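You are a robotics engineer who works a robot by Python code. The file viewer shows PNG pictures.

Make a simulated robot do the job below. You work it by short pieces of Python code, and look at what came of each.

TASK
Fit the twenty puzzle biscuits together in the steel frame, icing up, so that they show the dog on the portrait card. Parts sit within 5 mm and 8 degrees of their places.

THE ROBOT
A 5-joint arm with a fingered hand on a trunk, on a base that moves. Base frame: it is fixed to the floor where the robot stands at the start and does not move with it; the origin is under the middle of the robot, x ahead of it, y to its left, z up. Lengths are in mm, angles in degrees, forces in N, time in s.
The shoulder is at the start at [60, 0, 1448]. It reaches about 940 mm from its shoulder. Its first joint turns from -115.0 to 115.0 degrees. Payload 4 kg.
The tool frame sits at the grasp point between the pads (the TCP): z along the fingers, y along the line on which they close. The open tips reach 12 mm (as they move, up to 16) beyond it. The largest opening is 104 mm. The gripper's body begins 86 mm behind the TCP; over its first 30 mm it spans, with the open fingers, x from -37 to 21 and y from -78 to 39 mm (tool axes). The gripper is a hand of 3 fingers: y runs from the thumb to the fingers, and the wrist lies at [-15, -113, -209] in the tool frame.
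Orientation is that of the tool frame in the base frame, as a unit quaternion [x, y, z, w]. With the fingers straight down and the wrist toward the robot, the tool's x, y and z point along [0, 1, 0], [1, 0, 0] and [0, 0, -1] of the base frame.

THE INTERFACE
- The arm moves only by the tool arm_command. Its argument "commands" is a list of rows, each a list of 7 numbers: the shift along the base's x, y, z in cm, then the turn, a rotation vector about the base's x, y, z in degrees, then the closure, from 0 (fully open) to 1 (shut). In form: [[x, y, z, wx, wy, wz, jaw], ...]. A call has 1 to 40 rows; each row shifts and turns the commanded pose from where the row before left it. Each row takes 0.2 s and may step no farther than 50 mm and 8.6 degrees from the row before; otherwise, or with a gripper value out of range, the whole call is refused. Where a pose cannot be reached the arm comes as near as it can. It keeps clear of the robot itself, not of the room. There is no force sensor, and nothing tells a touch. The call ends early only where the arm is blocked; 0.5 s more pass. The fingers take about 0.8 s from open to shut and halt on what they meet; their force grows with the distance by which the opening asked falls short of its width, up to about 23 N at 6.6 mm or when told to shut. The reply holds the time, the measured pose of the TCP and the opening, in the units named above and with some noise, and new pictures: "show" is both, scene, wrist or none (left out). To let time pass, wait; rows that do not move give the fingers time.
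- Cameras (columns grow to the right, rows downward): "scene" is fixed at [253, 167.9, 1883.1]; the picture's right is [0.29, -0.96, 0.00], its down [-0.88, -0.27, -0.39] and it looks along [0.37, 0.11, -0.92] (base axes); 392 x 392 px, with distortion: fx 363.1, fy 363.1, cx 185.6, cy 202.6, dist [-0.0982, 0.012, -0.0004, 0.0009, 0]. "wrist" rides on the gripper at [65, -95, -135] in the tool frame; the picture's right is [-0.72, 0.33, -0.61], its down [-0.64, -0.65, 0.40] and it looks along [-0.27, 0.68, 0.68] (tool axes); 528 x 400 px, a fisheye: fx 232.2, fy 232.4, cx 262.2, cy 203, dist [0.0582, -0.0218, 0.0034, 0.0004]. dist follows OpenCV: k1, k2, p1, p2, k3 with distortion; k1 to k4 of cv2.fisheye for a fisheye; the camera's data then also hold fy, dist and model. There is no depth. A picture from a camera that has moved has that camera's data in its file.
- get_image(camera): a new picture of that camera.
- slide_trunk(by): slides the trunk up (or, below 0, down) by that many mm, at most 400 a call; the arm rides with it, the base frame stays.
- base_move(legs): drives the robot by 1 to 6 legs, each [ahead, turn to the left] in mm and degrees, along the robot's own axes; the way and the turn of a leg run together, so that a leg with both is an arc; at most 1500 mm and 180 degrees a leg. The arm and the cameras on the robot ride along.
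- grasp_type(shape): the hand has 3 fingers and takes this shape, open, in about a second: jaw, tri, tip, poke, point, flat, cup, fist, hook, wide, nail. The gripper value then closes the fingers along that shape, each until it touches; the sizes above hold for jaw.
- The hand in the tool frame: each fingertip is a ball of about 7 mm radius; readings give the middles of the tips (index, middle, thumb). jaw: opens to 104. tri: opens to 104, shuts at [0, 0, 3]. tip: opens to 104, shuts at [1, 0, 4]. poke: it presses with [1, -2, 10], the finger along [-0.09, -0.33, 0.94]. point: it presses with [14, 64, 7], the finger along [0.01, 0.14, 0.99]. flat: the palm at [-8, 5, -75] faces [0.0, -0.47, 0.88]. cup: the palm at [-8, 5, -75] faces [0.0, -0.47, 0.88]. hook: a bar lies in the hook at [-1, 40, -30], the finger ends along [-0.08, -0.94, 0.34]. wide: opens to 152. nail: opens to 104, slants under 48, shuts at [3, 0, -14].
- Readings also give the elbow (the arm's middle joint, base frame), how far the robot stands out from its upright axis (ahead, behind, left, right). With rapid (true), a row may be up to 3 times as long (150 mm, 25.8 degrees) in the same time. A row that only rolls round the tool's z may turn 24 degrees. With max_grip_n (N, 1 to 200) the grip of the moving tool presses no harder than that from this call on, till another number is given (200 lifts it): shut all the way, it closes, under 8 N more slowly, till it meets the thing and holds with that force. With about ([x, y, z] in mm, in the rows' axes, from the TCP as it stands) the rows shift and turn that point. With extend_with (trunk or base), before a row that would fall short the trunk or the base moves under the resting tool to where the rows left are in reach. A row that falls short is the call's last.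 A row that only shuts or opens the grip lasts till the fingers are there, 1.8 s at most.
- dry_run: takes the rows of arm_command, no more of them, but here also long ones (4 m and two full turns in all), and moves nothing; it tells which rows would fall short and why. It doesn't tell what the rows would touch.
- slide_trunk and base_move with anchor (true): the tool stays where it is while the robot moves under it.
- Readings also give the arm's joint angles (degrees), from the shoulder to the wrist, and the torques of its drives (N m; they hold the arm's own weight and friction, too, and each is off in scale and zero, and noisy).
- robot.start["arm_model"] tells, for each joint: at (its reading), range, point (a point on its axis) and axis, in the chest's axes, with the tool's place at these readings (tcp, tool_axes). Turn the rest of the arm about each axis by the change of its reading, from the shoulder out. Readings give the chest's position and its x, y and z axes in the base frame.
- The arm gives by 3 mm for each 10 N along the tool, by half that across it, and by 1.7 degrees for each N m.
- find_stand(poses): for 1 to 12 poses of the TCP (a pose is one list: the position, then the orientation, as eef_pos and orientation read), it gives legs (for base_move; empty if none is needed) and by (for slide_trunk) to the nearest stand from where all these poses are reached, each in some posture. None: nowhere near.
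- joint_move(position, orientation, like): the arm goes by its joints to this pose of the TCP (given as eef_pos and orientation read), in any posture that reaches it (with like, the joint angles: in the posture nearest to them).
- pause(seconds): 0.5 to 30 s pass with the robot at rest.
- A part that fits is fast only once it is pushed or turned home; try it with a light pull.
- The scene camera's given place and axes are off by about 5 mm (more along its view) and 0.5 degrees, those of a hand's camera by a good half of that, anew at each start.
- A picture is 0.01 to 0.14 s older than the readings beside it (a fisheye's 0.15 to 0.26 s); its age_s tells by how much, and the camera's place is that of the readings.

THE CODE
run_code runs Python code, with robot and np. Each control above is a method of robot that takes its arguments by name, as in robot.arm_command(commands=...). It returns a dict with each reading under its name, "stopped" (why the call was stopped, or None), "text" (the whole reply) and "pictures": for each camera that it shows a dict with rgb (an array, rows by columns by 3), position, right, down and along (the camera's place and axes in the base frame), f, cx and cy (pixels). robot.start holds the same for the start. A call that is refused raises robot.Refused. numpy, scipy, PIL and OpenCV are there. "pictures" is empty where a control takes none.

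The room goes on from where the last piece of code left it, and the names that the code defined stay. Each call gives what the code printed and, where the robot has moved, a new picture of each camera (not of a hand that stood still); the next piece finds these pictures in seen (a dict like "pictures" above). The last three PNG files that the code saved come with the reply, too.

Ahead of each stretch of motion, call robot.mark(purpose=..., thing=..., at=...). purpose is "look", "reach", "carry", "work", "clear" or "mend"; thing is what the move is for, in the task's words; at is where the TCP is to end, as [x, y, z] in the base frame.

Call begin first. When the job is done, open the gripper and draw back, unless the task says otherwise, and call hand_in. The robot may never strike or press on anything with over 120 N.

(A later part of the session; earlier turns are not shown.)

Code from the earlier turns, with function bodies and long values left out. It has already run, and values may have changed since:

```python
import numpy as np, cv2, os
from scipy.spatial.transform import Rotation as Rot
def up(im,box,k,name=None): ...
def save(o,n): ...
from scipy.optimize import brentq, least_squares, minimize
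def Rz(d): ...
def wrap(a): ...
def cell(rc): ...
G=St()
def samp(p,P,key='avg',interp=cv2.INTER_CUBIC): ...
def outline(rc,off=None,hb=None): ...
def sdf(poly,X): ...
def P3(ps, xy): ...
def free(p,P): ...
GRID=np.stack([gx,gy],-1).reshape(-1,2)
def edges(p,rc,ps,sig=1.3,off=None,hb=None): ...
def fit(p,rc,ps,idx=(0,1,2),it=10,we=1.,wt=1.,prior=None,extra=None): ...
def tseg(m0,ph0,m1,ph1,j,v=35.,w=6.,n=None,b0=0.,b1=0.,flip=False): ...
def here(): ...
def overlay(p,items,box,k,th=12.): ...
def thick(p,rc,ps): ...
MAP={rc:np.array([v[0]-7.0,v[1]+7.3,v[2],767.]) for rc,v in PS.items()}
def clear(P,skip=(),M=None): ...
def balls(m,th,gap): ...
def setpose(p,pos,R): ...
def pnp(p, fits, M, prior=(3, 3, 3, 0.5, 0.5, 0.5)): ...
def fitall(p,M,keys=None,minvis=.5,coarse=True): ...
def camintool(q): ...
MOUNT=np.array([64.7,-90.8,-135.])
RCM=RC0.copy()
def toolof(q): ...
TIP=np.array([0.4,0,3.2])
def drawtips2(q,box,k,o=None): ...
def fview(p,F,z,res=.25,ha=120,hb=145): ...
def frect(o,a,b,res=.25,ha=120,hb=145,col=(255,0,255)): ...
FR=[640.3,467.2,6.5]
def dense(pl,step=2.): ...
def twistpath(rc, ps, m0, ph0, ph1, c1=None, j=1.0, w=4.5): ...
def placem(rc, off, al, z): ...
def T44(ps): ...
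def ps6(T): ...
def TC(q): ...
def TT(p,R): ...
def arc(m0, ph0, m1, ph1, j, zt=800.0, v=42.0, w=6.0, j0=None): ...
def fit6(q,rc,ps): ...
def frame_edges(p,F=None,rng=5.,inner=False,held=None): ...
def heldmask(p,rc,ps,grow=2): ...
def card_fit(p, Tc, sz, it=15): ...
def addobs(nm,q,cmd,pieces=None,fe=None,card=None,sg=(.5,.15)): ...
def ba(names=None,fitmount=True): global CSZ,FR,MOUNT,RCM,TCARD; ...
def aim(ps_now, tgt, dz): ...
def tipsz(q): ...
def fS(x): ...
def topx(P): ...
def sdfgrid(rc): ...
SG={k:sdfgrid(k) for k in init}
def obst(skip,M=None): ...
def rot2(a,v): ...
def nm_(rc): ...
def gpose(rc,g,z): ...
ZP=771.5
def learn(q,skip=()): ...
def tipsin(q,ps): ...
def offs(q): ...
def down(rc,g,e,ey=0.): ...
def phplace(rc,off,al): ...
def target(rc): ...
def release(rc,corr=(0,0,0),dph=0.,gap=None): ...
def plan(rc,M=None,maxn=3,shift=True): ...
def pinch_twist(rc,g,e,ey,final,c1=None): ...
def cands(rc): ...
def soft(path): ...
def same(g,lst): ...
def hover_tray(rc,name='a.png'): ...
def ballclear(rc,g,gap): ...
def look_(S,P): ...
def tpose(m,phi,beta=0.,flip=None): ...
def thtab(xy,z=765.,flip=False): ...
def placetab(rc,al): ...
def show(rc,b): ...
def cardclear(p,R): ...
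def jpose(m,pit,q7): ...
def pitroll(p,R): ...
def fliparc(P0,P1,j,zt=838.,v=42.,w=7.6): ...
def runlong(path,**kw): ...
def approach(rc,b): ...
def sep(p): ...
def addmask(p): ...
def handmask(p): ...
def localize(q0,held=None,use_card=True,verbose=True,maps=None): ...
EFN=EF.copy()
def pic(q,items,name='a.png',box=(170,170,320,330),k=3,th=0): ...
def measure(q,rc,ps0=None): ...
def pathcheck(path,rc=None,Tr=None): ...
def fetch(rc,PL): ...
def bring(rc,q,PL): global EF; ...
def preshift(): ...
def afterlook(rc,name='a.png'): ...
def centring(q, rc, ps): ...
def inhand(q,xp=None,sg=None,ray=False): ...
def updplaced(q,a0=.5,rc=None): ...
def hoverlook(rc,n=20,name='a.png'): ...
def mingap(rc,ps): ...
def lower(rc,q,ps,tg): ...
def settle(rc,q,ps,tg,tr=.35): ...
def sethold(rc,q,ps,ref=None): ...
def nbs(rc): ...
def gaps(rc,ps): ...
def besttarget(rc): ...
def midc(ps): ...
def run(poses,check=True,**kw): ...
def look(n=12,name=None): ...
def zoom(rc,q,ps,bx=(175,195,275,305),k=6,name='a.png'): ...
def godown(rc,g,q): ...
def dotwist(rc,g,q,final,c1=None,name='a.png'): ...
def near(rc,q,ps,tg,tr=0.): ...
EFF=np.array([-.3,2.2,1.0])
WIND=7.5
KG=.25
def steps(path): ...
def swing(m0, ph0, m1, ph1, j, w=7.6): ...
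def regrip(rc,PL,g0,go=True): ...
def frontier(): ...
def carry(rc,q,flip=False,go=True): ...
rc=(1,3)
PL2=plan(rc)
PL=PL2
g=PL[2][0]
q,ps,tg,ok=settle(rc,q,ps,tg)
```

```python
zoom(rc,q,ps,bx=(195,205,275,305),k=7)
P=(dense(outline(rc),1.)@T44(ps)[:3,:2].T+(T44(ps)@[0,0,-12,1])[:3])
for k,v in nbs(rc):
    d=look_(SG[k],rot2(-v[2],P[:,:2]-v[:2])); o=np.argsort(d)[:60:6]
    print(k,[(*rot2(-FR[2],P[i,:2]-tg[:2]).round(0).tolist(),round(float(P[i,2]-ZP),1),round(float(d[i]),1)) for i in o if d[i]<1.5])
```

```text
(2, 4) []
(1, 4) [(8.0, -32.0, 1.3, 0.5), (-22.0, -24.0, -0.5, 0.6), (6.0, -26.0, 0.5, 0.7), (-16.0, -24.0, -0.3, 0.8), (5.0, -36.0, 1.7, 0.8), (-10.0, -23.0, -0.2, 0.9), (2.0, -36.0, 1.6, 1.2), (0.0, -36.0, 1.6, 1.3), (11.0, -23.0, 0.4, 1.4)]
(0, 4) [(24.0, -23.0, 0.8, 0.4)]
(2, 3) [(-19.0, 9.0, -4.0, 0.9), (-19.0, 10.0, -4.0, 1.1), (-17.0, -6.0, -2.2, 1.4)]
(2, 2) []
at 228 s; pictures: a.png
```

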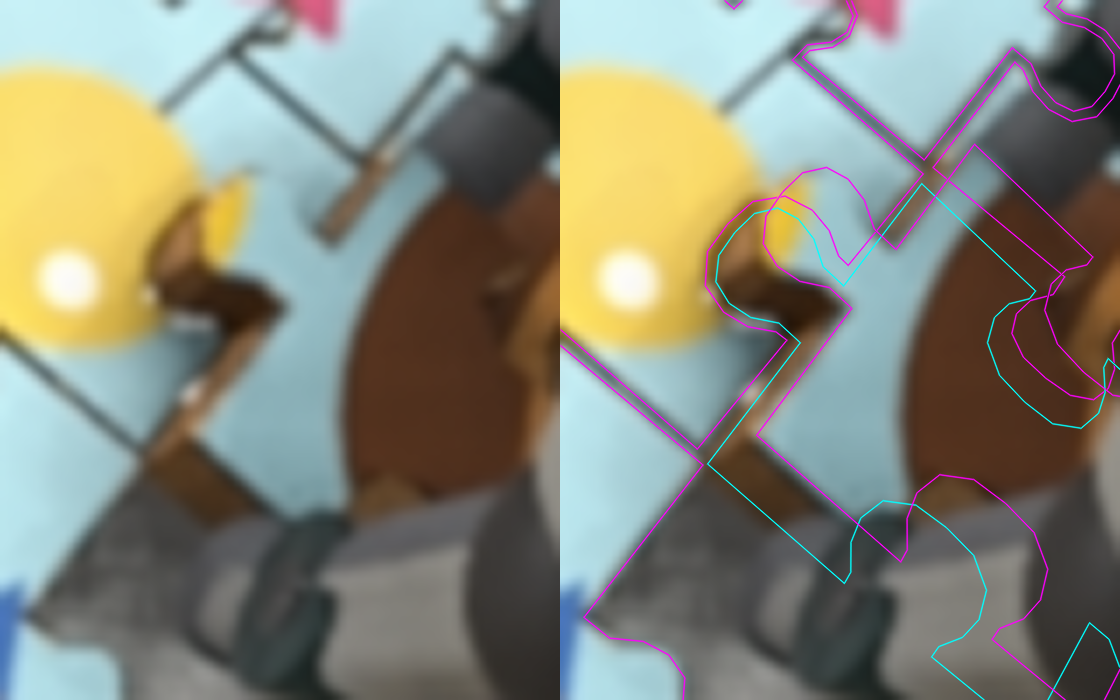

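```python
h=here(); v=rot2(FR[2],np.array([-1.0,1.0])); m=h[0]+[v[0],v[1],0]; robot.mark(purpose='mend',thing=nm_(rc),at=tpose(m,h[2])[0].round().tolist())
r=run([(*tpose(m,h[2]),1.),(*tpose(m,h[2]),1.)]); q,ps,tg=hoverlook(rc,name='b.png'); zoom(rc,q,ps,bx=(195,205,275,305),k=7)
def contacts(rc,ps,lim=1.5):
    P=(dense(outline(rc),1.)@T44(ps)[:3,:2].T+(T44(ps)@[0,0,-12,1])[:3]); c=cell(rc)
    for k,v in nbs(rc):
        d=look_(SG[k],rot2(-v[2],P[:,:2]-v[:2])); o=np.argsort(d)[:60:6]
        L=[(*rot2(-FR[2],P[i,:2]-c).round(0).tolist(),round(float(P[i,2]-ZP),1),round(float(d[i]),1)) for i in o if d[i]<lim]
        if L: print(k,L)
contacts(rc,ps)
```

```text
t 228.6 n 2 err [-0.3  0.6  2.9] gap 42.1 tq -5.72 0.65
loc [ 0.22  2.2   0.87 -0.1  -0.11  0.  ] {'fe': {0: -0.3, 2: 0.8, 3: -0.4}} n 4 {(1, 4): (0.1, 0.0, 0.1, 0.89)}
in hand [-0.35 -0.7  -0.08 -2.18  0.94  1.55] 2.9 17
piece [667.1 423.    8.2 781.8  -4.3  -2.4] err [-0.41  1.12  1.58] tgt shift [0.06 0.25 0.2 ] {(1, 4): 0.53, (2, 3): 0.36, 'wall': 39.1} tips z [779.5 780.2]
(1, 4) [(7.0, -28.0, 0.9, 0.5), (8.0, -29.0, 1.0, 1.0), (5.0, -25.0, 0.6, 1.5)]
(2, 3) [(-15.0, -5.0, -1.6, 0.4), (-18.0, -5.0, -1.7, 0.6), (-20.0, -4.0, -1.9, 0.7), (-24.0, 23.0, -4.1, 0.9), (-24.0, 18.0, -3.8, 1.0), (-24.0, 12.0, -3.3, 1.1), (-24.0, 24.0, -4.2, 1.2), (-10.0, 4.0, -2.2, 1.4)]
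at 229 s; pictures: scene, wrist, b.png, a.png
```

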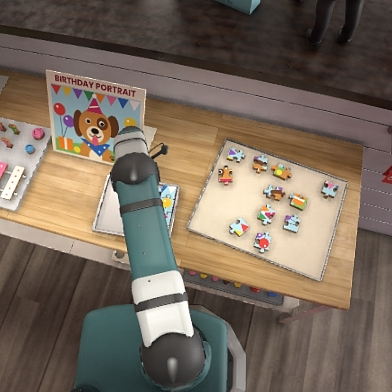

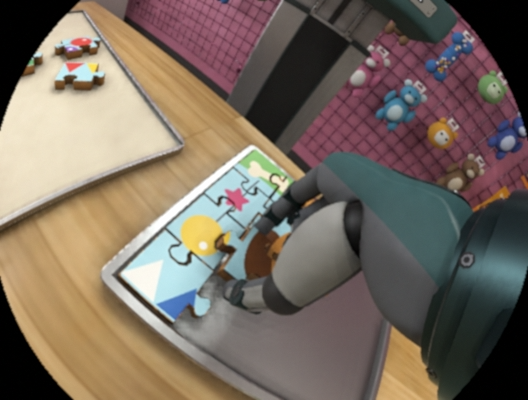

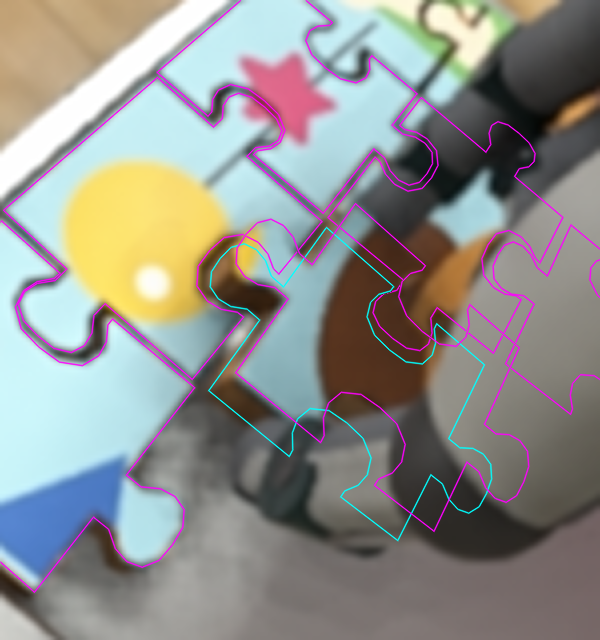

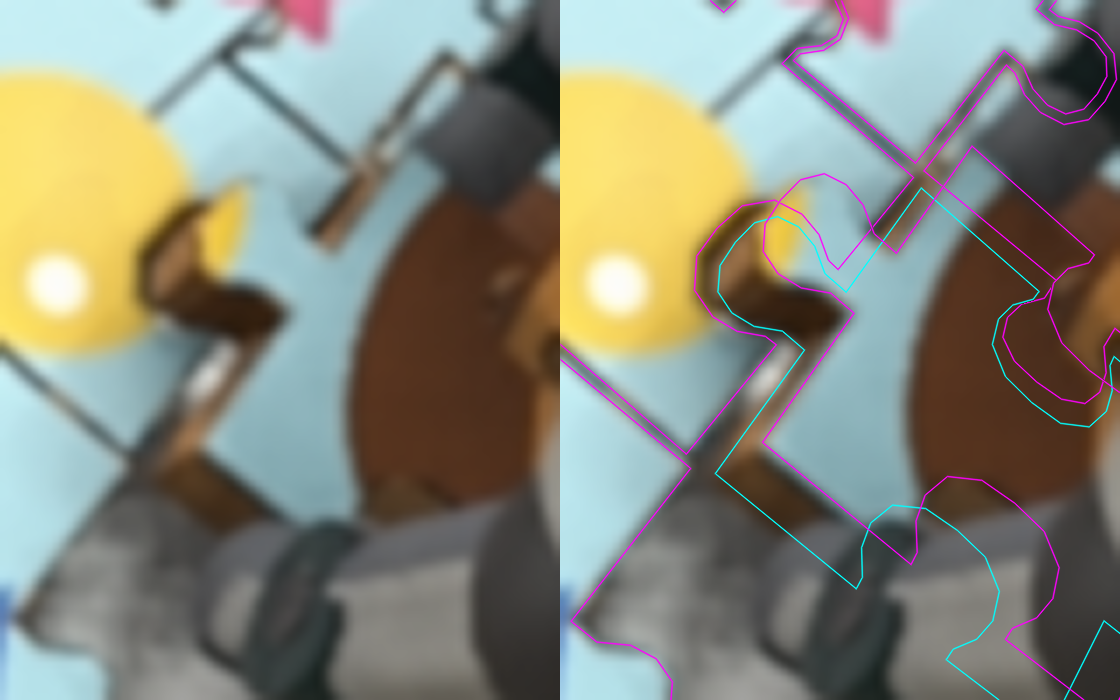

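```python
t=G.r['fingertips']; q=release(rc,(0,0,0),0,gap=t[0][1]-t[2][1]+1.5)
```

```text
t 230.9 n 4 err [-1.  -0.4  1.6] gap 60.6 tq -5.5 0.72
loc [-0.3   1.47  0.82  0.18 -0.08 -0.03] {'fe': {0: -0.1, 1: -1.5, 2: 1.2, 3: -0.4}} n 5 {}
PLACED (1, 3) [-0.1   0.38  1.07] 0.67 4.7 dz,tilt 0.8 [ 1.3 -2.1] {(1, 4): 0.93, (2, 3): 1.22, 'wall': 37.9}
at 231 s; pictures: scene, wrist, a.png
```

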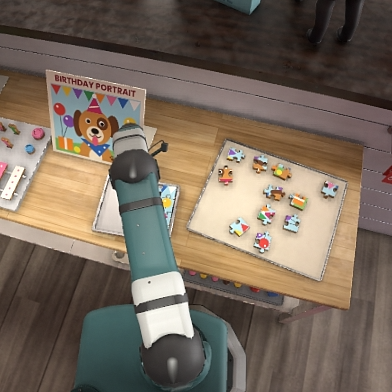

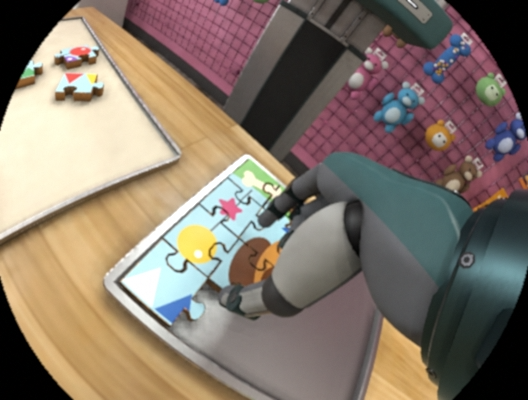

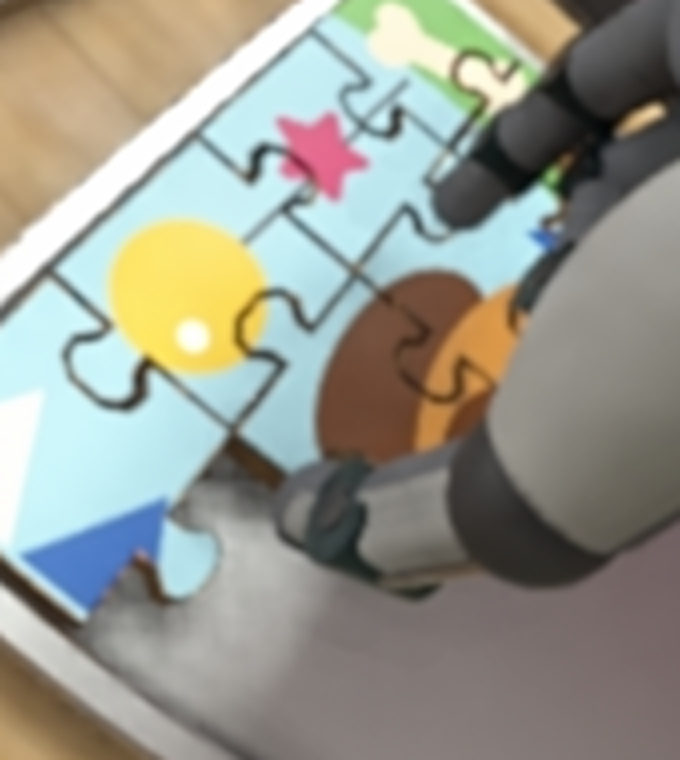

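```python
rc=(0,3); PL=plan(rc); show(rc,PL); q,g=fetch(rc,PL)
if g: EF=EFF if PL[4] else EFN; carry(rc,q,PL[4],go=False)
```

```text
(0, 3) cost 119 shift [0. 0.] phP 15  [(358, 'dev', 7, 'd', 0, 'mg', 5.5, 'nh', 1, 'ph', -12, 'tw', -44, 'cl', 14.6)]
rows 34 card 82 lowest [799. 808. 812. 814.] 773.3
t 238.4 n 34 err [-0.6  1.7  1.2] gap 71.4 tq -6.62 -0.77
loc [ 1.49 -1.41  0.15 -0.01 -0.03  0.03] {} n 2 {}
(0, 3) moved [-0.4  0.5 -0.3] 1.0 5.3 0.33 tex-edge [0.1 0.5 0.5] {}
ball clearance [15.2 56.2]
t 240.0 n 4 err [1.  1.1 0.7] gap 71.4 tq -7.05 -0.82
loc [ 2.1  -1.47 -0.6  -0.14 -0.01 -0.06] {} n 2 {}
tips [[35.8, -1.0, -4.0], [-48.5, 1.6, -1.9]] plan [30. -1.] [-43.2   1.5]
twist -11.4 -> 22.5 rows 10 clear (99, None) (99, None)
t 242.0 n 1 err [0.9 1.2 0.7] gap 58.3 tq -6.87 -0.71
t 244.6 n 11 err [0.6 0.3 1. ] gap 53.0 tq -6.4 -0.82
loc [ 2.08 -1.44 -0.05 -0.05 -0.05 -0.03] {} n 1 {}
(0, 3) moved [ 2.5 -3.3 -0.9] 0.88 6.6 0.44 tex-edge [0.4 1.  0.2] {('h', 0, 2): (4.8, 5.99)}
tips [[25.0, -0.5, -2.5], [-42.2, 1.3, -1.0]] 6dof [ 0.1  0.4  1.8 -0.   3.4 -6.9]
centring 3.55 refined [-0.56  0.13  0.45  4.46 -0.13  0.75] 3.7
held [ 897.3 -151.8  -55.1  767.7    2.3   -3.8] False expected [715.4 426.4   6.8 787.5   4.1   0.3] spring 7.5 done 0.0 phi 14.7
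rows 20 card 89 lowest [764. 779. 788. 792.] 773.8
at 245 s; pictures: scene, wrist, a.png
```

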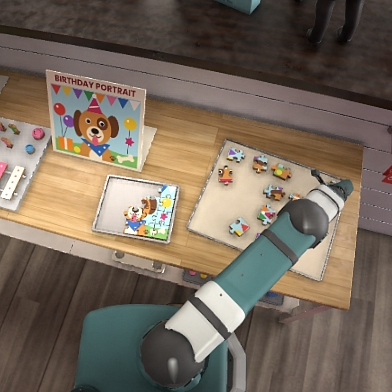

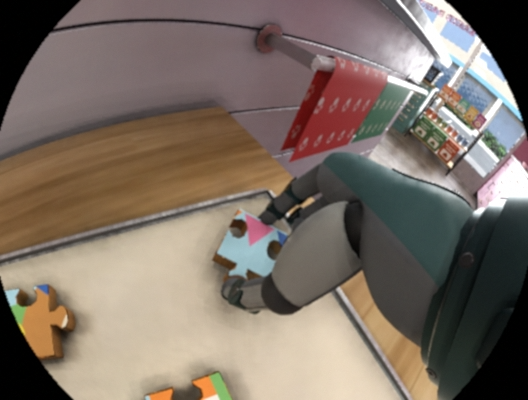

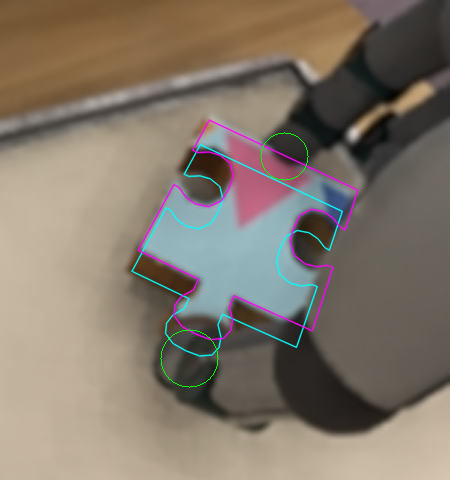

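```python
bx=(195,190,305,310); p6=fit6(q,rc,MAP[rc]); print(p6[0],p6[2])
p7=fit(q,rc,np.r_[MAP[rc],0,0],(0,1,2,3,4,5),prior=(6,6,6,6,15,15),it=30); print(p7[0],p7[2])
save(np.hstack([up(q['avg'],bx,5),drawtips2(q,bx,5,overlay(q,[(rc,p7[0])],bx,5,12))]),'a.png')
qr,pr=G.ref
save(np.hstack([up(qr['avg'],bx,5),drawtips2(qr,bx,5,overlay(qr,[(rc,pr)],bx,5,12))]),'b.png')
print(q['rd']['fingertips'],qr['rd']['fingertips'])
for p_ in (np.r_[MAP[rc],0,0],p6[0],p7[0]): print((np.c_[tipsz(q),[1,1]]@np.linalg.inv(T44(p_)).T)[:,:3].round(1).tolist())
```

```text
[ 897.55589654 -151.93439156  -54.0012285   767.23890205    3.43343206   -6.88517423] {'vis': 0.9, 'tex': 5.9, 'edge': 0.26, 'ne': 87, 'sd': [0.31, 0.45, 0.31, 0.81, 0.7, 0.71]}
[ 897.55156317 -151.91949809  -53.9730532   767.2632911     3.47188366   -6.93463555] {'vis': 0.9, 'tex': 5.9, 'edge': 0.26, 'ne': 87, 'sd': [0.36, 0.53, 0.32, 0.97, 0.76, 0.73]}
[[-0.4, 35.2, 4.2], [-9.5, -3.8, -55.1], [0.7, -32.1, 2.9]] [[0.8, 41.6, 4.3], [-8.0, -3.8, -46.5], [0.0, -42.8, 2.2]]
[[25.0, -0.5, -2.5], [-42.2, 1.3, -1.0]]
[[25.2, -1.9, -2.8], [-41.9, 2.3, -0.3]]
[[25.2, -1.9, -2.9], [-41.9, 2.3, -0.4]]
at 245 s; pictures: a.png, b.png
```

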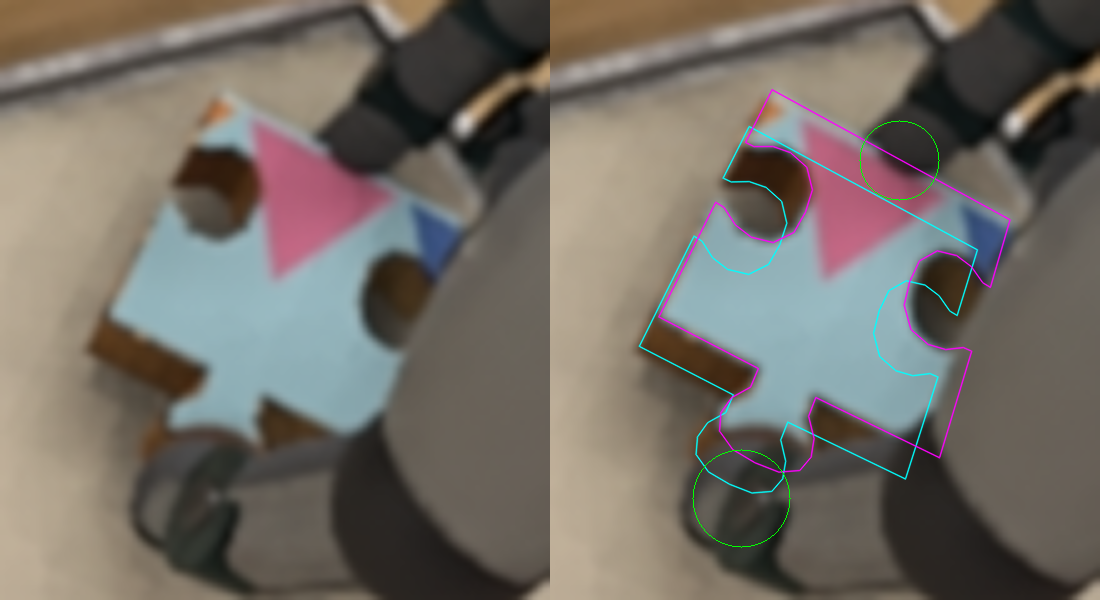

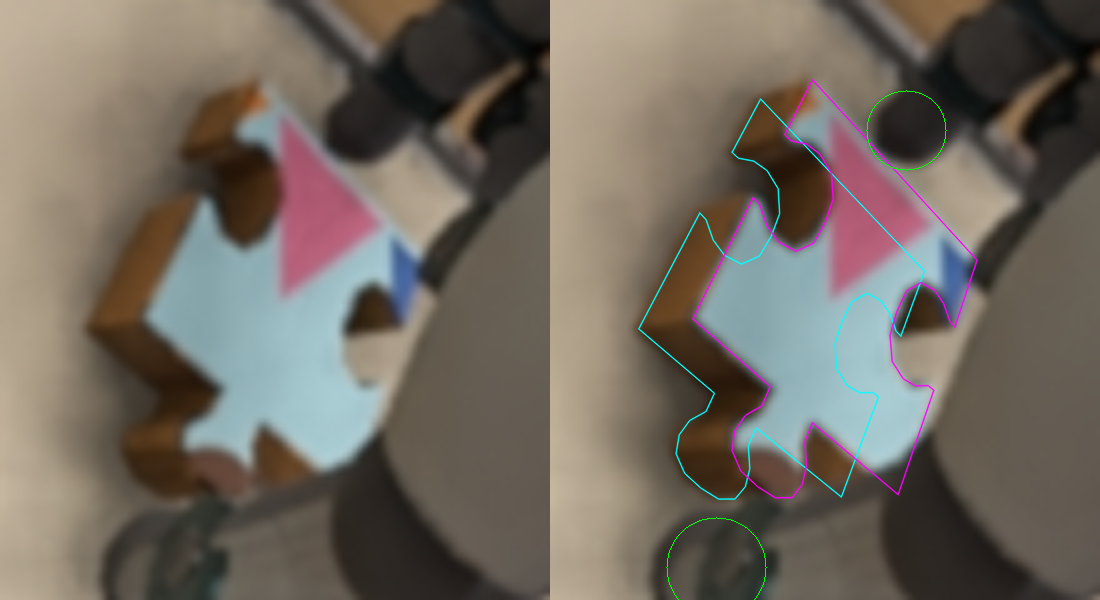

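```python
def lowest(rc,p6): return (dense(outline(rc),2.)@T44(p6)[:3,:2].T+(T44(p6)@[0,0,-12,1])[:3])[:,2].min()
def mkhold(rc,q,qt,pt_,ps):
    xy=GRID[sdf(outline(rc),GRID)<-1.8]; xy=xy[free(qt,P3(pt_,xy))]; e,n,d,w=edges(qt,rc,pt_,1.2); w=w/(1+(d/.8)**2)
    t=(np.c_[tipsz(q),[1,1]]@np.linalg.inv(T44(ps)).T)[:,:3]; u=t[0]-t[1]; u[2]=0; u/=np.linalg.norm(u)
    G.hold=dict(rc=rc,q=q,ps=ps,TCP=np.linalg.inv(TC(q))@T44(ps),xy=xy,I=samp(qt,P3(pt_,xy)),d0=np.clip(d,-.5,.5)*(w>.2),piv=TT(t.mean(0),np.stack([u,np.cross([0,0,1.],u),[0,0,1.]],1)),x=None)
def tipsP(q,p_): return (np.c_[tipsz(q),[1,1]]@np.linalg.inv(T44(p_)).T)[:,:3]
print('ref 6dof',(fit6(qr,rc,pr)[0]-np.r_[pr,0,0]).round(2))
for s_ in (0,2,4,6):
    p_=p6[0].copy(); rv=q['position']-p_[[0,1,3]]; rv/=np.linalg.norm(rv); p_[[0,1,3]]+=rv*s_
    mkhold(rc,q,qr,pr,p_); a,x,inf=inhand(q,np.zeros(6),np.array([5,5,5,10,5,5.]))
    c=fit(q,rc,p_,(0,1,2,4,5),it=20)
    print(s_,'own',a.round(1),inf,'low',round(lowest(rc,a)-755.27,1),'| fixed z',c[0].round(1),c[2]['tex'],c[2]['edge'],'low',round(lowest(rc,c[0])-755.27,1),tipsP(q,c[0]).round(1).tolist())
print(rv, np.linalg.norm(q['position']-p_[[0,1,3]]))
```

```text
ref 6dof [-0.75  1.17  0.08  1.27  0.83  0.21]
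0 own [ 897.5 -152.2  -54.7  767.     2.6   -5.5] {'tex': 3.6, 'edge': 75} low -3.0 | fixed z [ 897.6 -151.9  -54.   767.2    3.5   -7. ] 5.8 0.26 low -3.5 [[25.2, -2.0, -2.8], [-41.9, 2.3, -0.3]]
2 own [ 897.4 -152.   -54.7  767.3    2.8   -5.5] {'tex': 3.6, 'edge': 75} low -2.8 | fixed z [ 897.  -151.   -53.8  768.9    4.4   -6.6] 5.9 0.27 low -1.6 [[26.3, -2.3, -4.0], [-40.8, 2.2, -2.7]]
4 own [ 897.4 -152.   -54.7  767.4    2.8   -5.4] {'tex': 3.6, 'edge': 75} low -2.6 | fixed z [ 896.4 -150.2  -53.5  770.6    5.4   -6.2] 5.9 0.29 low -0.2 [[27.5, -2.7, -5.2], [-39.7, 2.0, -5.1]]
6 own [ 897.3 -151.9  -54.6  767.6    3.    -5.4] {'tex': 3.6, 'edge': 74} low -2.4 | fixed z [ 895.8 -149.3  -53.2  772.2    6.4   -5.7] 6.0 0.3 low 1.0 [[28.7, -3.1, -6.3], [-38.5, 1.8, -7.4]]
[-0.27450288  0.48637329  0.82951142] 175.84155465038742
at 245 s; pictures: none, as the robot has not moved
```

```python
def ownpose(rc,q):
    # pose in the pinch, from the piece's own picture taken before the pinch
    p_=fit6(q,rc,MAP[rc][:4])[0]; mkhold(rc,q,*G.ref,p_); a,x,inf=inhand(q,np.zeros(6),np.array([3,3,2,10,3,3.])); return a,inf
def carry(rc,q,flip=False,go=True):
    a,inf=ownpose(rc,q); use6=np.hypot(*a[4:])>3.
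    print('own',(a-np.r_[MAP[rc][:4],0,0]).round(1),inf,'low',round(lowest(rc,a)-755.27,1),'tips',tipsP(q,a).round(1).tolist())
    if use6: p2=a; mkhold(rc,q,q,a,a)
    else: p2=sethold(rc,q,MAP[rc][:4].copy(),G.ref)
    h=here(); psc=ps6(TC(setpose(q,G.p+G.R@MOUNT,G.R@RCM))@G.hold['TCP'])
    done=np.degrees(Rot.from_matrix(G.R.T@T44(p2)[:3,:3]@Rz(p2[2]).T@G.R).as_rotvec()[1]) if use6 else 0.
    Tr=np.linalg.inv(TT(G.p,G.R))@T44(psc); tg=besttarget(rc); al=wrap(h[1]-psc[2]); off=rot2(-psc[2],h[0][:2]-psc[:2]); mP,ph=phplace(rc,off,al)
    sp=np.clip(G.tw[1]-G.tw[0],-WIND,WIND)+KG*G.tw[2]-done+(2*np.sign(done) if use6 else 0); Trs=TT(TIP,np.eye(3))@TT(np.zeros(3),Rot.from_euler('y',sp,degrees=True).as_matrix())@TT(-TIP,np.eye(3))@Tr
    def f(x):
        p6=ps6(TT(*tpose(x[:3],x[3],flip=flip))@Trs); return np.r_[midc(p6)[:2]+EF[:2]-tg[:2],wrap(p6[2]-tg[2]),p6[3]+EF[2]-(ZP+16.5)]
    x=least_squares(f,np.r_[mP,ph]).x; print('held',p2.round(1),use6,'expected',ps6(TT(*tpose(x[:3],x[3],flip=flip))@Trs).round(1),'spring',round(sp,1),'done',round(done,1),'phi',round(x[3],1))
    path=soft(fliparc((G.p,G.R),tpose(x[:3],x[3],flip=True),1.) if flip else arc(h[0],h[2],x[:3],x[3],1.,zt=812)); low=pathcheck(path,rc,Trs)
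    assert low[3:].min()>772.5
    if not go: return
    robot.mark(purpose='carry',thing=nm_(rc),at=(path[-1][0]-[0,0,6]).round().tolist()); r=runlong(path); MAP.pop(rc); G.flip=flip; return r
EFN=np.array([-.3,1.1,.7]); EF=EFN
q0_=q; q,ps,tg=bring(rc,q,PL)
print(q0_['rd']['fingertips'],q['rd']['fingertips'])
H0=dict(G.hold); a,x,inf=inhand(q,np.zeros(6),np.array([3,3,3,10,3,3.])); print('loose',a.round(1),x.round(2),inf,tipsP(q,a).round(1).tolist()); G.hold=H0
```

```text
own [-0.   0.2  1.1 -0.1  2.7 -5.4] {'tex': 3.6, 'edge': 75} low -2.9 tips [[25.1, -1.4, -2.7], [-42.0, 2.0, -0.4]]
held [ 897.5 -152.1  -54.7  767.1    2.7   -5.4] True expected [715.5 425.8   6.8 787.3   2.   -0.5] spring 3.5 done 6.0 phi 15.0
rows 20 card 90 lowest [764. 779. 788. 793.] 774.2
t 249.2 n 20 err [-1.7  3.5  2.3] gap 52.6 tq -3.02 -0.9
loc [-0.68  4.27  1.56  0.2  -0.05 -0.05] {'fe': {0: -0.1, 1: 0.0, 3: -0.4}, 'card': 0.12} n 6 {(3, 2): (-1.1, -0.3, 0.4, 0.52), (1, 3): (0.2, 0.4, 0.9, 0.68)}
in hand [-0.4  -0.35 -0.24  5.49 -0.04  0.46] 3.6 84
piece [714.4 429.7   7.3 788.7   4.2  -0.5] err [-0.95  3.21  0.6 ] tgt shift [-0.14  1.2   0.29] {(0, 4): -0.25, (1, 3): -1.32, 'wall': 3.1} tips z [786.5 788.2]
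[[-0.4, 35.2, 4.2], [-9.5, -3.8, -55.1], [0.7, -32.1, 2.9]] [[-0.4, 35.2, 4.2], [-9.5, -3.8, -55.1], [0.4, -32.7, 2.6]]
loose [714.9 429.6   7.4 787.8   4.3  -1.1] [ 0.13 -0.48 -1.22  5.55 -0.7   0.53] {'tex': 3.5, 'edge': 32} [[25.0, -1.2, -1.9], [-42.7, 2.7, 1.4]]
at 250 s; pictures: scene, wrist, a.png
```

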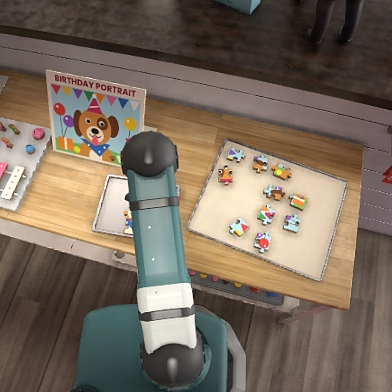

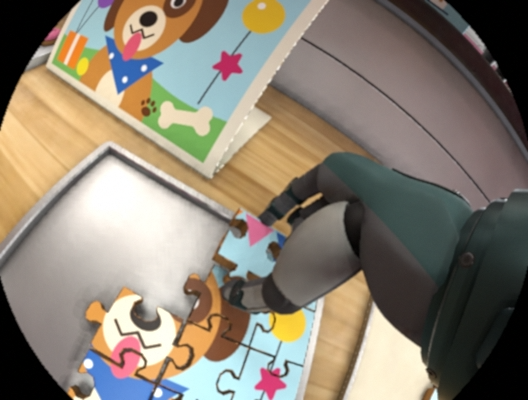

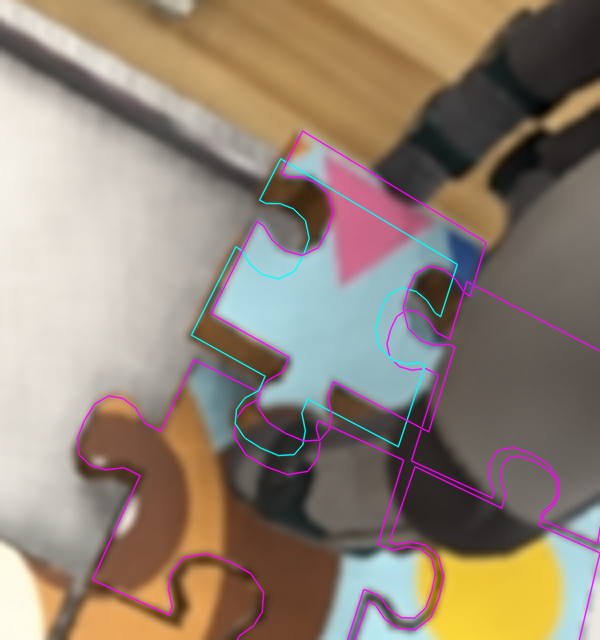

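```python
EFN=np.array([-.6,2.8,1.2])
x_=(H0['x']+x)/2; G.hold['x']=x_; ps,_,_=inhand(q); print(ps.round(1)); q,ps,tg,ok=settle(rc,q,ps,tg)
if not ok: contacts(rc,ps); zoom(rc,q,ps)
```

```text
[714.7 429.7   7.4 788.2   4.4  -0.8]
near [ 0.57 -3.11 -0.05] 0.27
t 250.2 n 2 err [-0.7  3.1  1.4] gap 52.9 tq -3.43 -0.75
loc [ 0.12  3.81  1.43 -0.02 -0.06  0.16] {'fe': {0: -0.1, 1: 0.1, 3: -0.4}, 'card': 0.1} n 6 {(3, 2): (-0.7, -0.1, -0.1, 0.53), (1, 3): (0.1, 0.1, -0.0, 0.72)}
in hand [-0.08 -0.19 -0.76  5.95 -0.4   0.29] 3.5 30
piece [716.1 426.2   6.7 788.    4.8  -0.8] err [ 0.78 -0.21 -0.03] tgt shift [-0.12  1.18  0.3 ] {(0, 4): 0.24, (1, 3): 0.69, 'wall': 2.0} tips z [786.3 786.9]
lower [-0.54  0.14 -6.36] 0.01
t 251.8 n 4 err [-1.   0.6  2.5] gap 53.1 tq -2.71 -0.55
loc [-0.03  3.4   0.73 -0.04  0.05  0.2 ] {'fe': {0: 0.1, 1: 0.1, 3: -0.5}, 'card': 0.09} n 6 {(1, 3): (-0.8, -0.0, 0.0, 0.68)}
in hand [ 0.09 -0.07 -0.67  3.53 -0.58  0.29] 3.7 30
piece [715.5 426.1   6.7 781.    2.3  -1.1] err [ 0.52 -0.86  0.06] tgt shift [-0.36  1.3   0.27] {(0, 4): 0.22, (1, 3): 0.22, 'wall': 2.5} tips z [779.2 779.8]
HOLD ON
(0, 4) [(-4.0, -12.0, -3.0, 0.2), (21.0, -23.0, -2.9, 0.4), (-1.0, -10.0, -2.9, 0.4), (13.0, -23.0, -3.1, 0.4), (-4.0, -23.0, -3.4, 0.5), (-5.0, -23.0, -3.5, 0.5), (-11.0, -23.0, -3.6, 0.6), (-17.0, -23.0, -3.7, 0.6), (-22.0, -23.0, -3.9, 0.6), (24.0, -23.0, -2.8, 0.7)]
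(1, 3) [(-27.0, -2.0, -3.2, 0.2), (-31.0, -4.0, -3.3, 0.5), (-34.0, -4.0, -3.4, 1.0)]
at 252 s; pictures: scene, wrist, b.png, a.png
```

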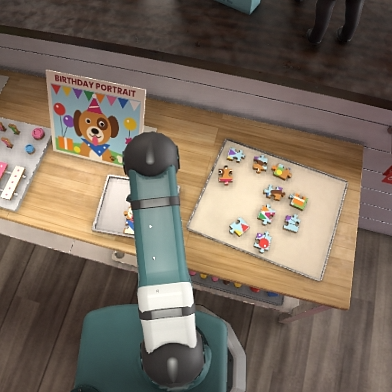

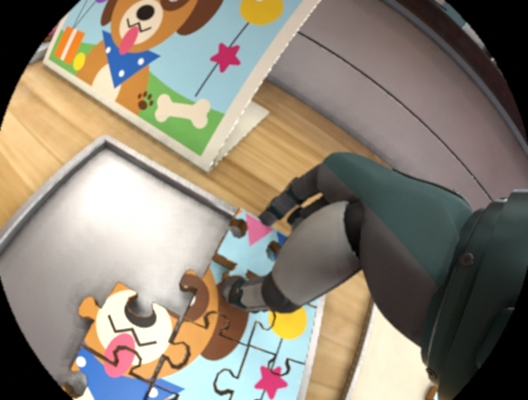

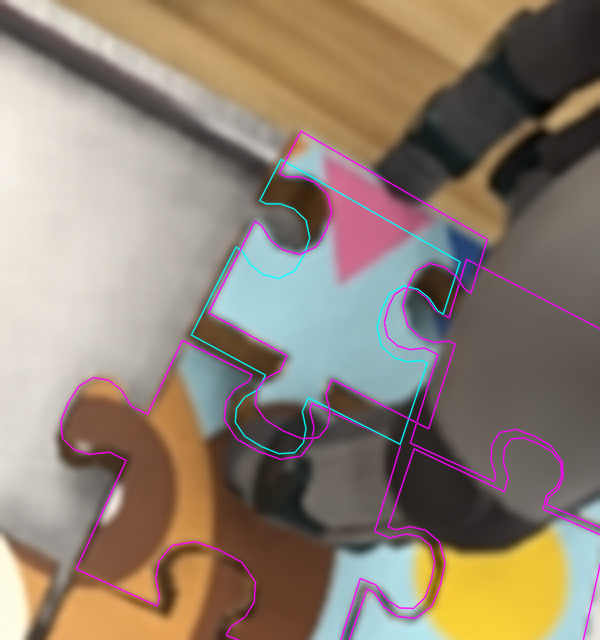

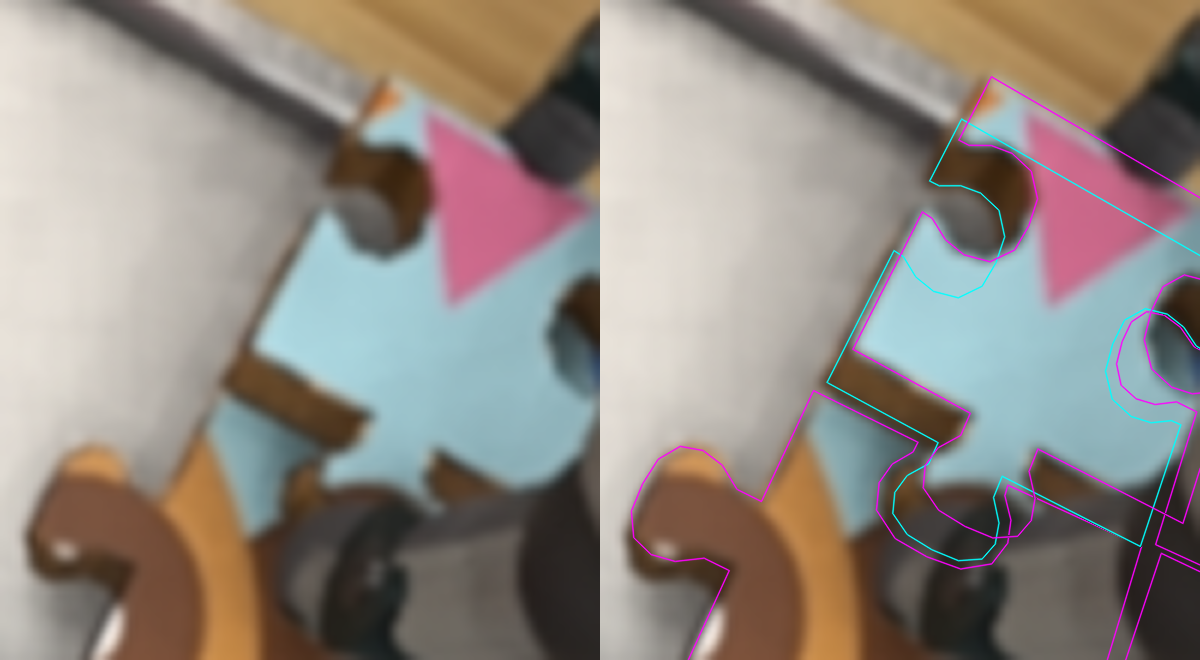

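```python
t=G.r['fingertips']; q=release(rc,(0,0,0),0,gap=t[0][1]-t[2][1]+2.5)
PLS={}
for k in frontier(): PLS[k]=plan(k); show(k,PLS[k])
```

```text
t 254.0 n 4 err [-0.9  0.8  1.9] gap 73.6 tq -3.06 -0.68
loc [-0.39  2.04  0.52 -0.06  0.02  0.15] {'fe': {0: 0.2, 1: 0.2, 3: -0.4}, 'card': 0.06} n 6 {}
PLACED (0, 3) [-1.44  0.83  1.12] 0.99 4.9 dz,tilt -0.7 [1.3 0.1] {(0, 4): 0.71, (1, 3): 0.38, 'wall': 3.7}
(1, 2) cost 177 shift [0. 0.] phP 25 FLIP [(182, 'dev', 9, 'd', -2, 'mg', 4.5, 'nh', 2, 'ph', -13, 'tw', -55, 'cl', 19.7)]
(3, 1) cost 122 shift [0. 0.] phP 23  [(6, 'dev', 6, 'd', 1, 'mg', 4.5, 'nh', 0, 'ph', -7, 'tw', -46, 'cl', 12.5)]
at 255 s; pictures: scene, wrist, a.png
```

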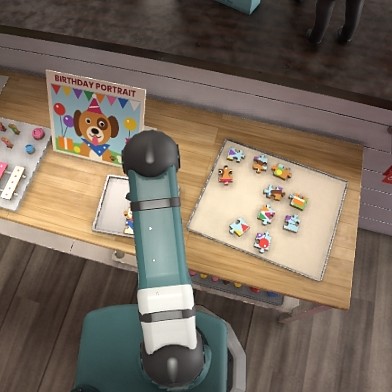

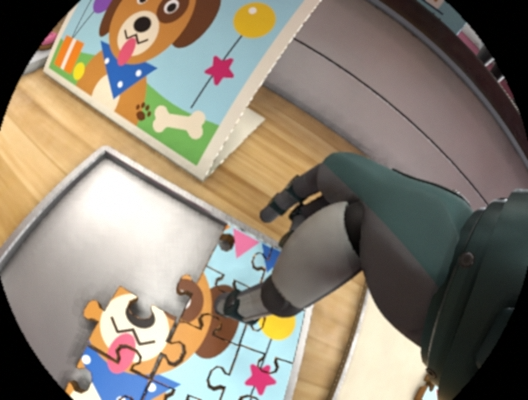

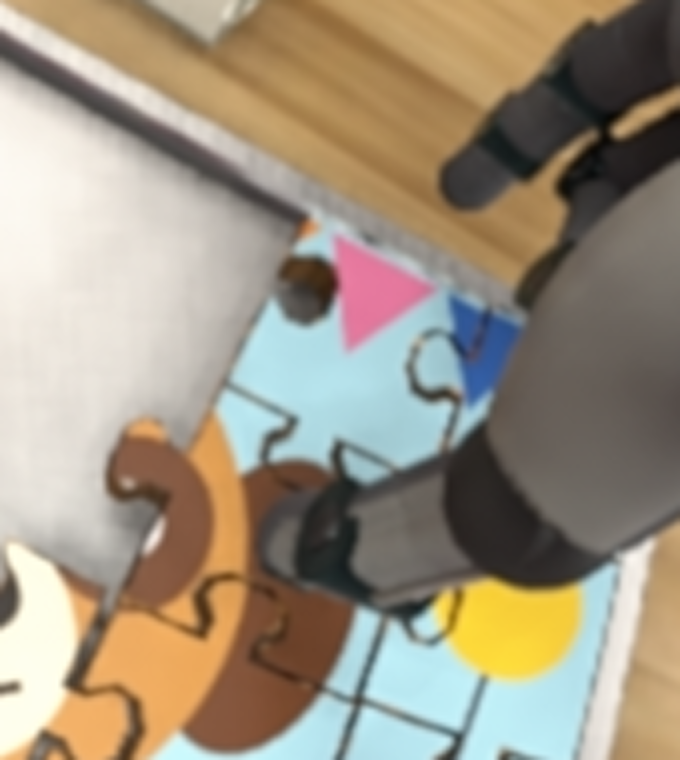

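```python
rc=(1,2); PL=PLS[rc]; q,g=fetch(rc,PL)
if g: EF=EFF if PL[4] else EFN; carry(rc,q,PL[4],go=False)
```

```text
t 257.0 n 11 err [-0.6  1.5  1.5] gap 85.0 tq -4.85 -0.86
loc [ 0.8   1.09  1.02  0.01 -0.07 -0.12] {'fe': {0: -0.0, 3: 0.2}} n 1 {}
(1, 2) moved [ 0.   0.4 -0.2] 1.0 6.7 0.44 tex-edge [ 0.9 -0.4 -0.1] {('h', 1, 1): (-2.4, -3.54)}
ball clearance [19.7 64.6]
t 258.8 n 4 err [0.4 1.5 1.6] gap 85.0 tq -4.95 -0.82
loc [ 1.07  0.04  0.17  0.03  0.01 -0.19] {'fe': {0: -0.1, 3: -0.0}} n 0 {}
tips [[-47.7, 2.2, -3.4], [48.2, 4.4, -1.6]] plan [-43.3   0.5] [43.2  3.5]
twist -12.9 -> 31.9 rows 13 clear (29.7, (0, 1)) (36.3, (0, 1))
t 260.6 n 1 err [0.4 1.6 1.3] gap 70.3 tq -5.18 -0.71
t 263.7 n 14 err [0.1 2.8 1. ] gap 67.6 tq -3.63 -0.88
loc [ 0.97  1.15  0.44  0.05 -0.06 -0.03] {} n 1 {}
(1, 2) moved [ 3.   0.2 -1.4] 0.93 6.7 0.59 tex-edge [ 0.8  0.2 -0.9] {('v', 0, 2): (2.4, 5.66), ('h', 1, 1): (-2.4, -3.93), ('v', 1, 2): (2.4, -0.41)}
tips [[-39.8, -0.9, -1.5], [44.3, 5.2, -1.6]] 6dof [-1.7  0.5  2.2  2.8  4.4 -4.5]
own [ -1.6   0.5 362.2   3.    6.1  -4.2] {'tex': 4.2, 'edge': 48} low -0.1 tips [[-41.5, 0.5, -4.1], [42.8, 3.5, -4.6]]
held [843.4 211.3 141.6 770.3   6.1  -4.2] True expected [662.1 467.5   6.  787.   -3.   -0.8] spring 1.7 done 7.4 phi 26.0
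rows 38 card 55 lowest [768. 787. 799. 807.] 773.6
at 264 s; pictures: scene, wrist, a.png
```

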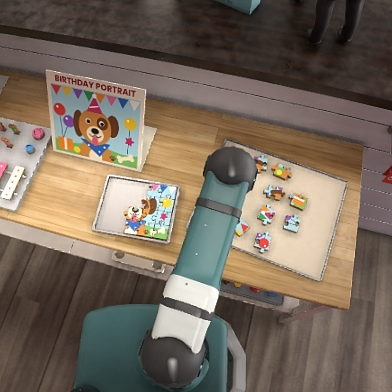

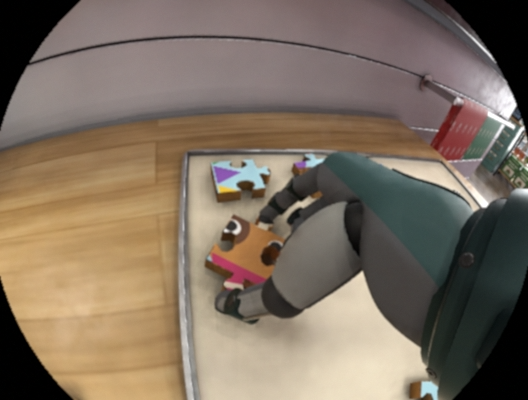

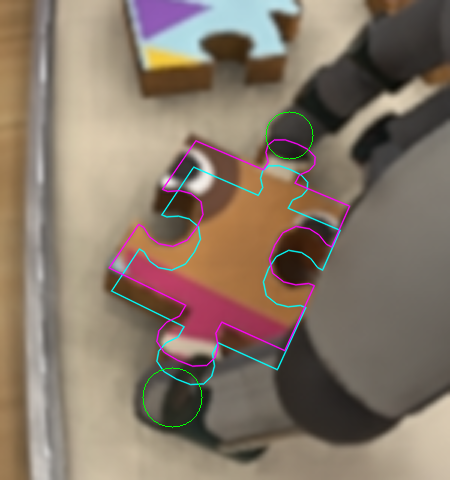

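```python
q,ps,tg=bring(rc,q,PL); contacts(rc,ps)
```

```text
own [ -1.6   0.5 362.2   3.    6.1  -4.2] {'tex': 4.2, 'edge': 48} low -0.1 tips [[-41.5, 0.5, -4.1], [42.8, 3.5, -4.6]]
held [843.4 211.3 141.6 770.3   6.1  -4.2] True expected [662.1 467.5   6.  787.   -3.   -0.8] spring 1.7 done 7.4 phi 26.0
rows 38 card 55 lowest [768. 787. 799. 807.] 773.6
t 272.1 n 38 err [0.6 0.7 1.6] gap 67.6 tq -6.64 0.68
loc [ 0.79  2.62 -0.29 -0.52 -0.05 -0.22] {'fe': {0: 0.3, 1: -1.0, 2: 0.9, 3: -0.9}} n 9 {(1, 3): (-0.6, -0.3, -0.9, 0.85)}
in hand [-0.06  0.09 -0.1   7.53  0.06 -0.16] 4.0 52
piece [662.9 470.5   5.6 786.8  -9.3  -1.7] err [ 1.17 -0.17 -0.03] tgt shift [-0.52  0.38 -0.78] {(2, 2): 0.03, (1, 3): -0.2, 'wall': 36.9} tips z [782.3 782.3]
(2, 2) [(-27.0, -3.0, 3.6, -0.1), (-30.0, -4.0, 3.8, 0.4), (-24.0, -2.0, 3.5, 1.2)]
(1, 3) [(-5.0, -14.0, 5.7, -0.2), (-6.0, -18.0, 6.3, -0.1), (-5.0, -20.0, 6.7, 0.0), (-2.0, -11.0, 5.2, 0.8), (18.0, -23.0, 7.5, 1.0), (-1.0, -10.0, 5.1, 1.1), (11.0, -23.0, 7.4, 1.2), (3.0, -10.0, 5.1, 1.4)]
(0, 3) [(23.0, -23.0, 7.5, 1.1)]
at 273 s; pictures: scene, wrist, a.png
```

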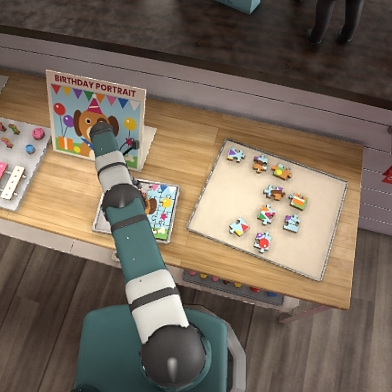

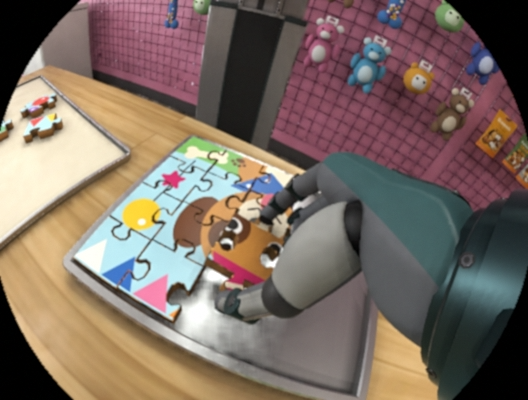

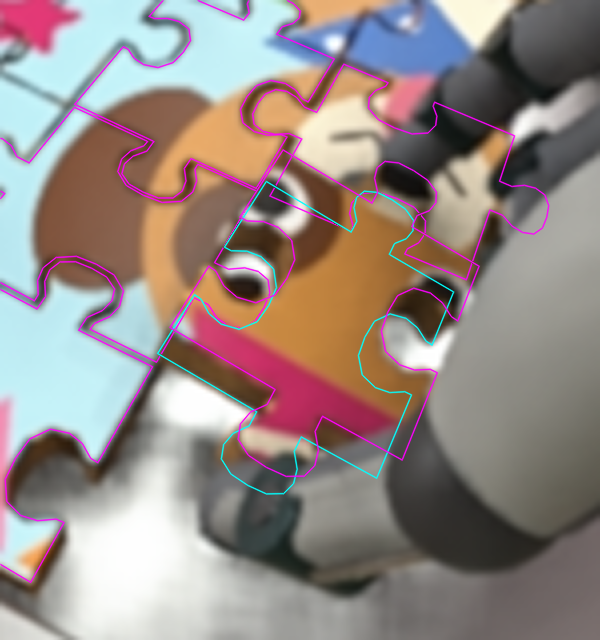

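```python
def lowto(rc,q,ps,tg,dz,k=1.,bias=(0,0)):
    m,ph,pe=aim(ps,tg+np.r_[bias,0],dz); h=here(); m=h[0]+(m-h[0])*[k,k,1]; ph=h[2]+(ph-h[2])*k*(abs(ph-h[2])>.35); print('lower',(m-h[0]).round(2),round(ph-h[2],2))
    return run([(*tpose(m-[0,0,dz*f_],ph),1.) for f_ in (.6,.15,0)])
r=lowto(rc,q,ps,tg,-3.1,bias=(0,-.3)); q,ps,tg=hoverlook(rc,name='b.png'); zoom(rc,q,ps,bx=(195,195,295,305)); contacts(rc,ps)
```

```text
lower [-1.17 -0.13 -3.1 ] 0.0
t 273.3 n 3 err [0.5 0.5 1.5] gap 67.6 tq -7.2 0.78
loc [ 1.    2.92  0.13 -0.34  0.01 -0.03] {'fe': {0: 0.2, 1: -0.9, 2: 0.7, 3: -0.8}} n 9 {(1, 3): (-0.1, -0.1, -0.1, 0.87)}
in hand [-0.04  0.08 -0.13  7.51  0.05 -0.15] 4.1 19
piece [661.9 470.6   5.9 784.1  -9.1  -1.6] err [0.22 0.13 0.3 ] tgt shift [-0.54  0.3  -0.83] {(2, 2): 0.69, (1, 3): 0.34, 'wall': 37.8} tips z [779.6 779.6]
(2, 2) [(-27.0, -2.0, 0.8, 0.6), (-27.0, -2.0, 0.8, 0.7), (-35.0, -3.0, 0.9, 1.1), (-24.0, -17.0, 3.3, 1.3), (-24.0, -14.0, 2.7, 1.4)]
(1, 3) [(-6.0, -19.0, 3.8, 0.4), (-6.0, -18.0, 3.6, 0.5), (-4.0, -23.0, 4.4, 0.7), (-3.0, -10.0, 2.4, 1.2), (17.0, -23.0, 4.6, 1.5)]
at 274 s; pictures: scene, wrist, b.png, a.png
```

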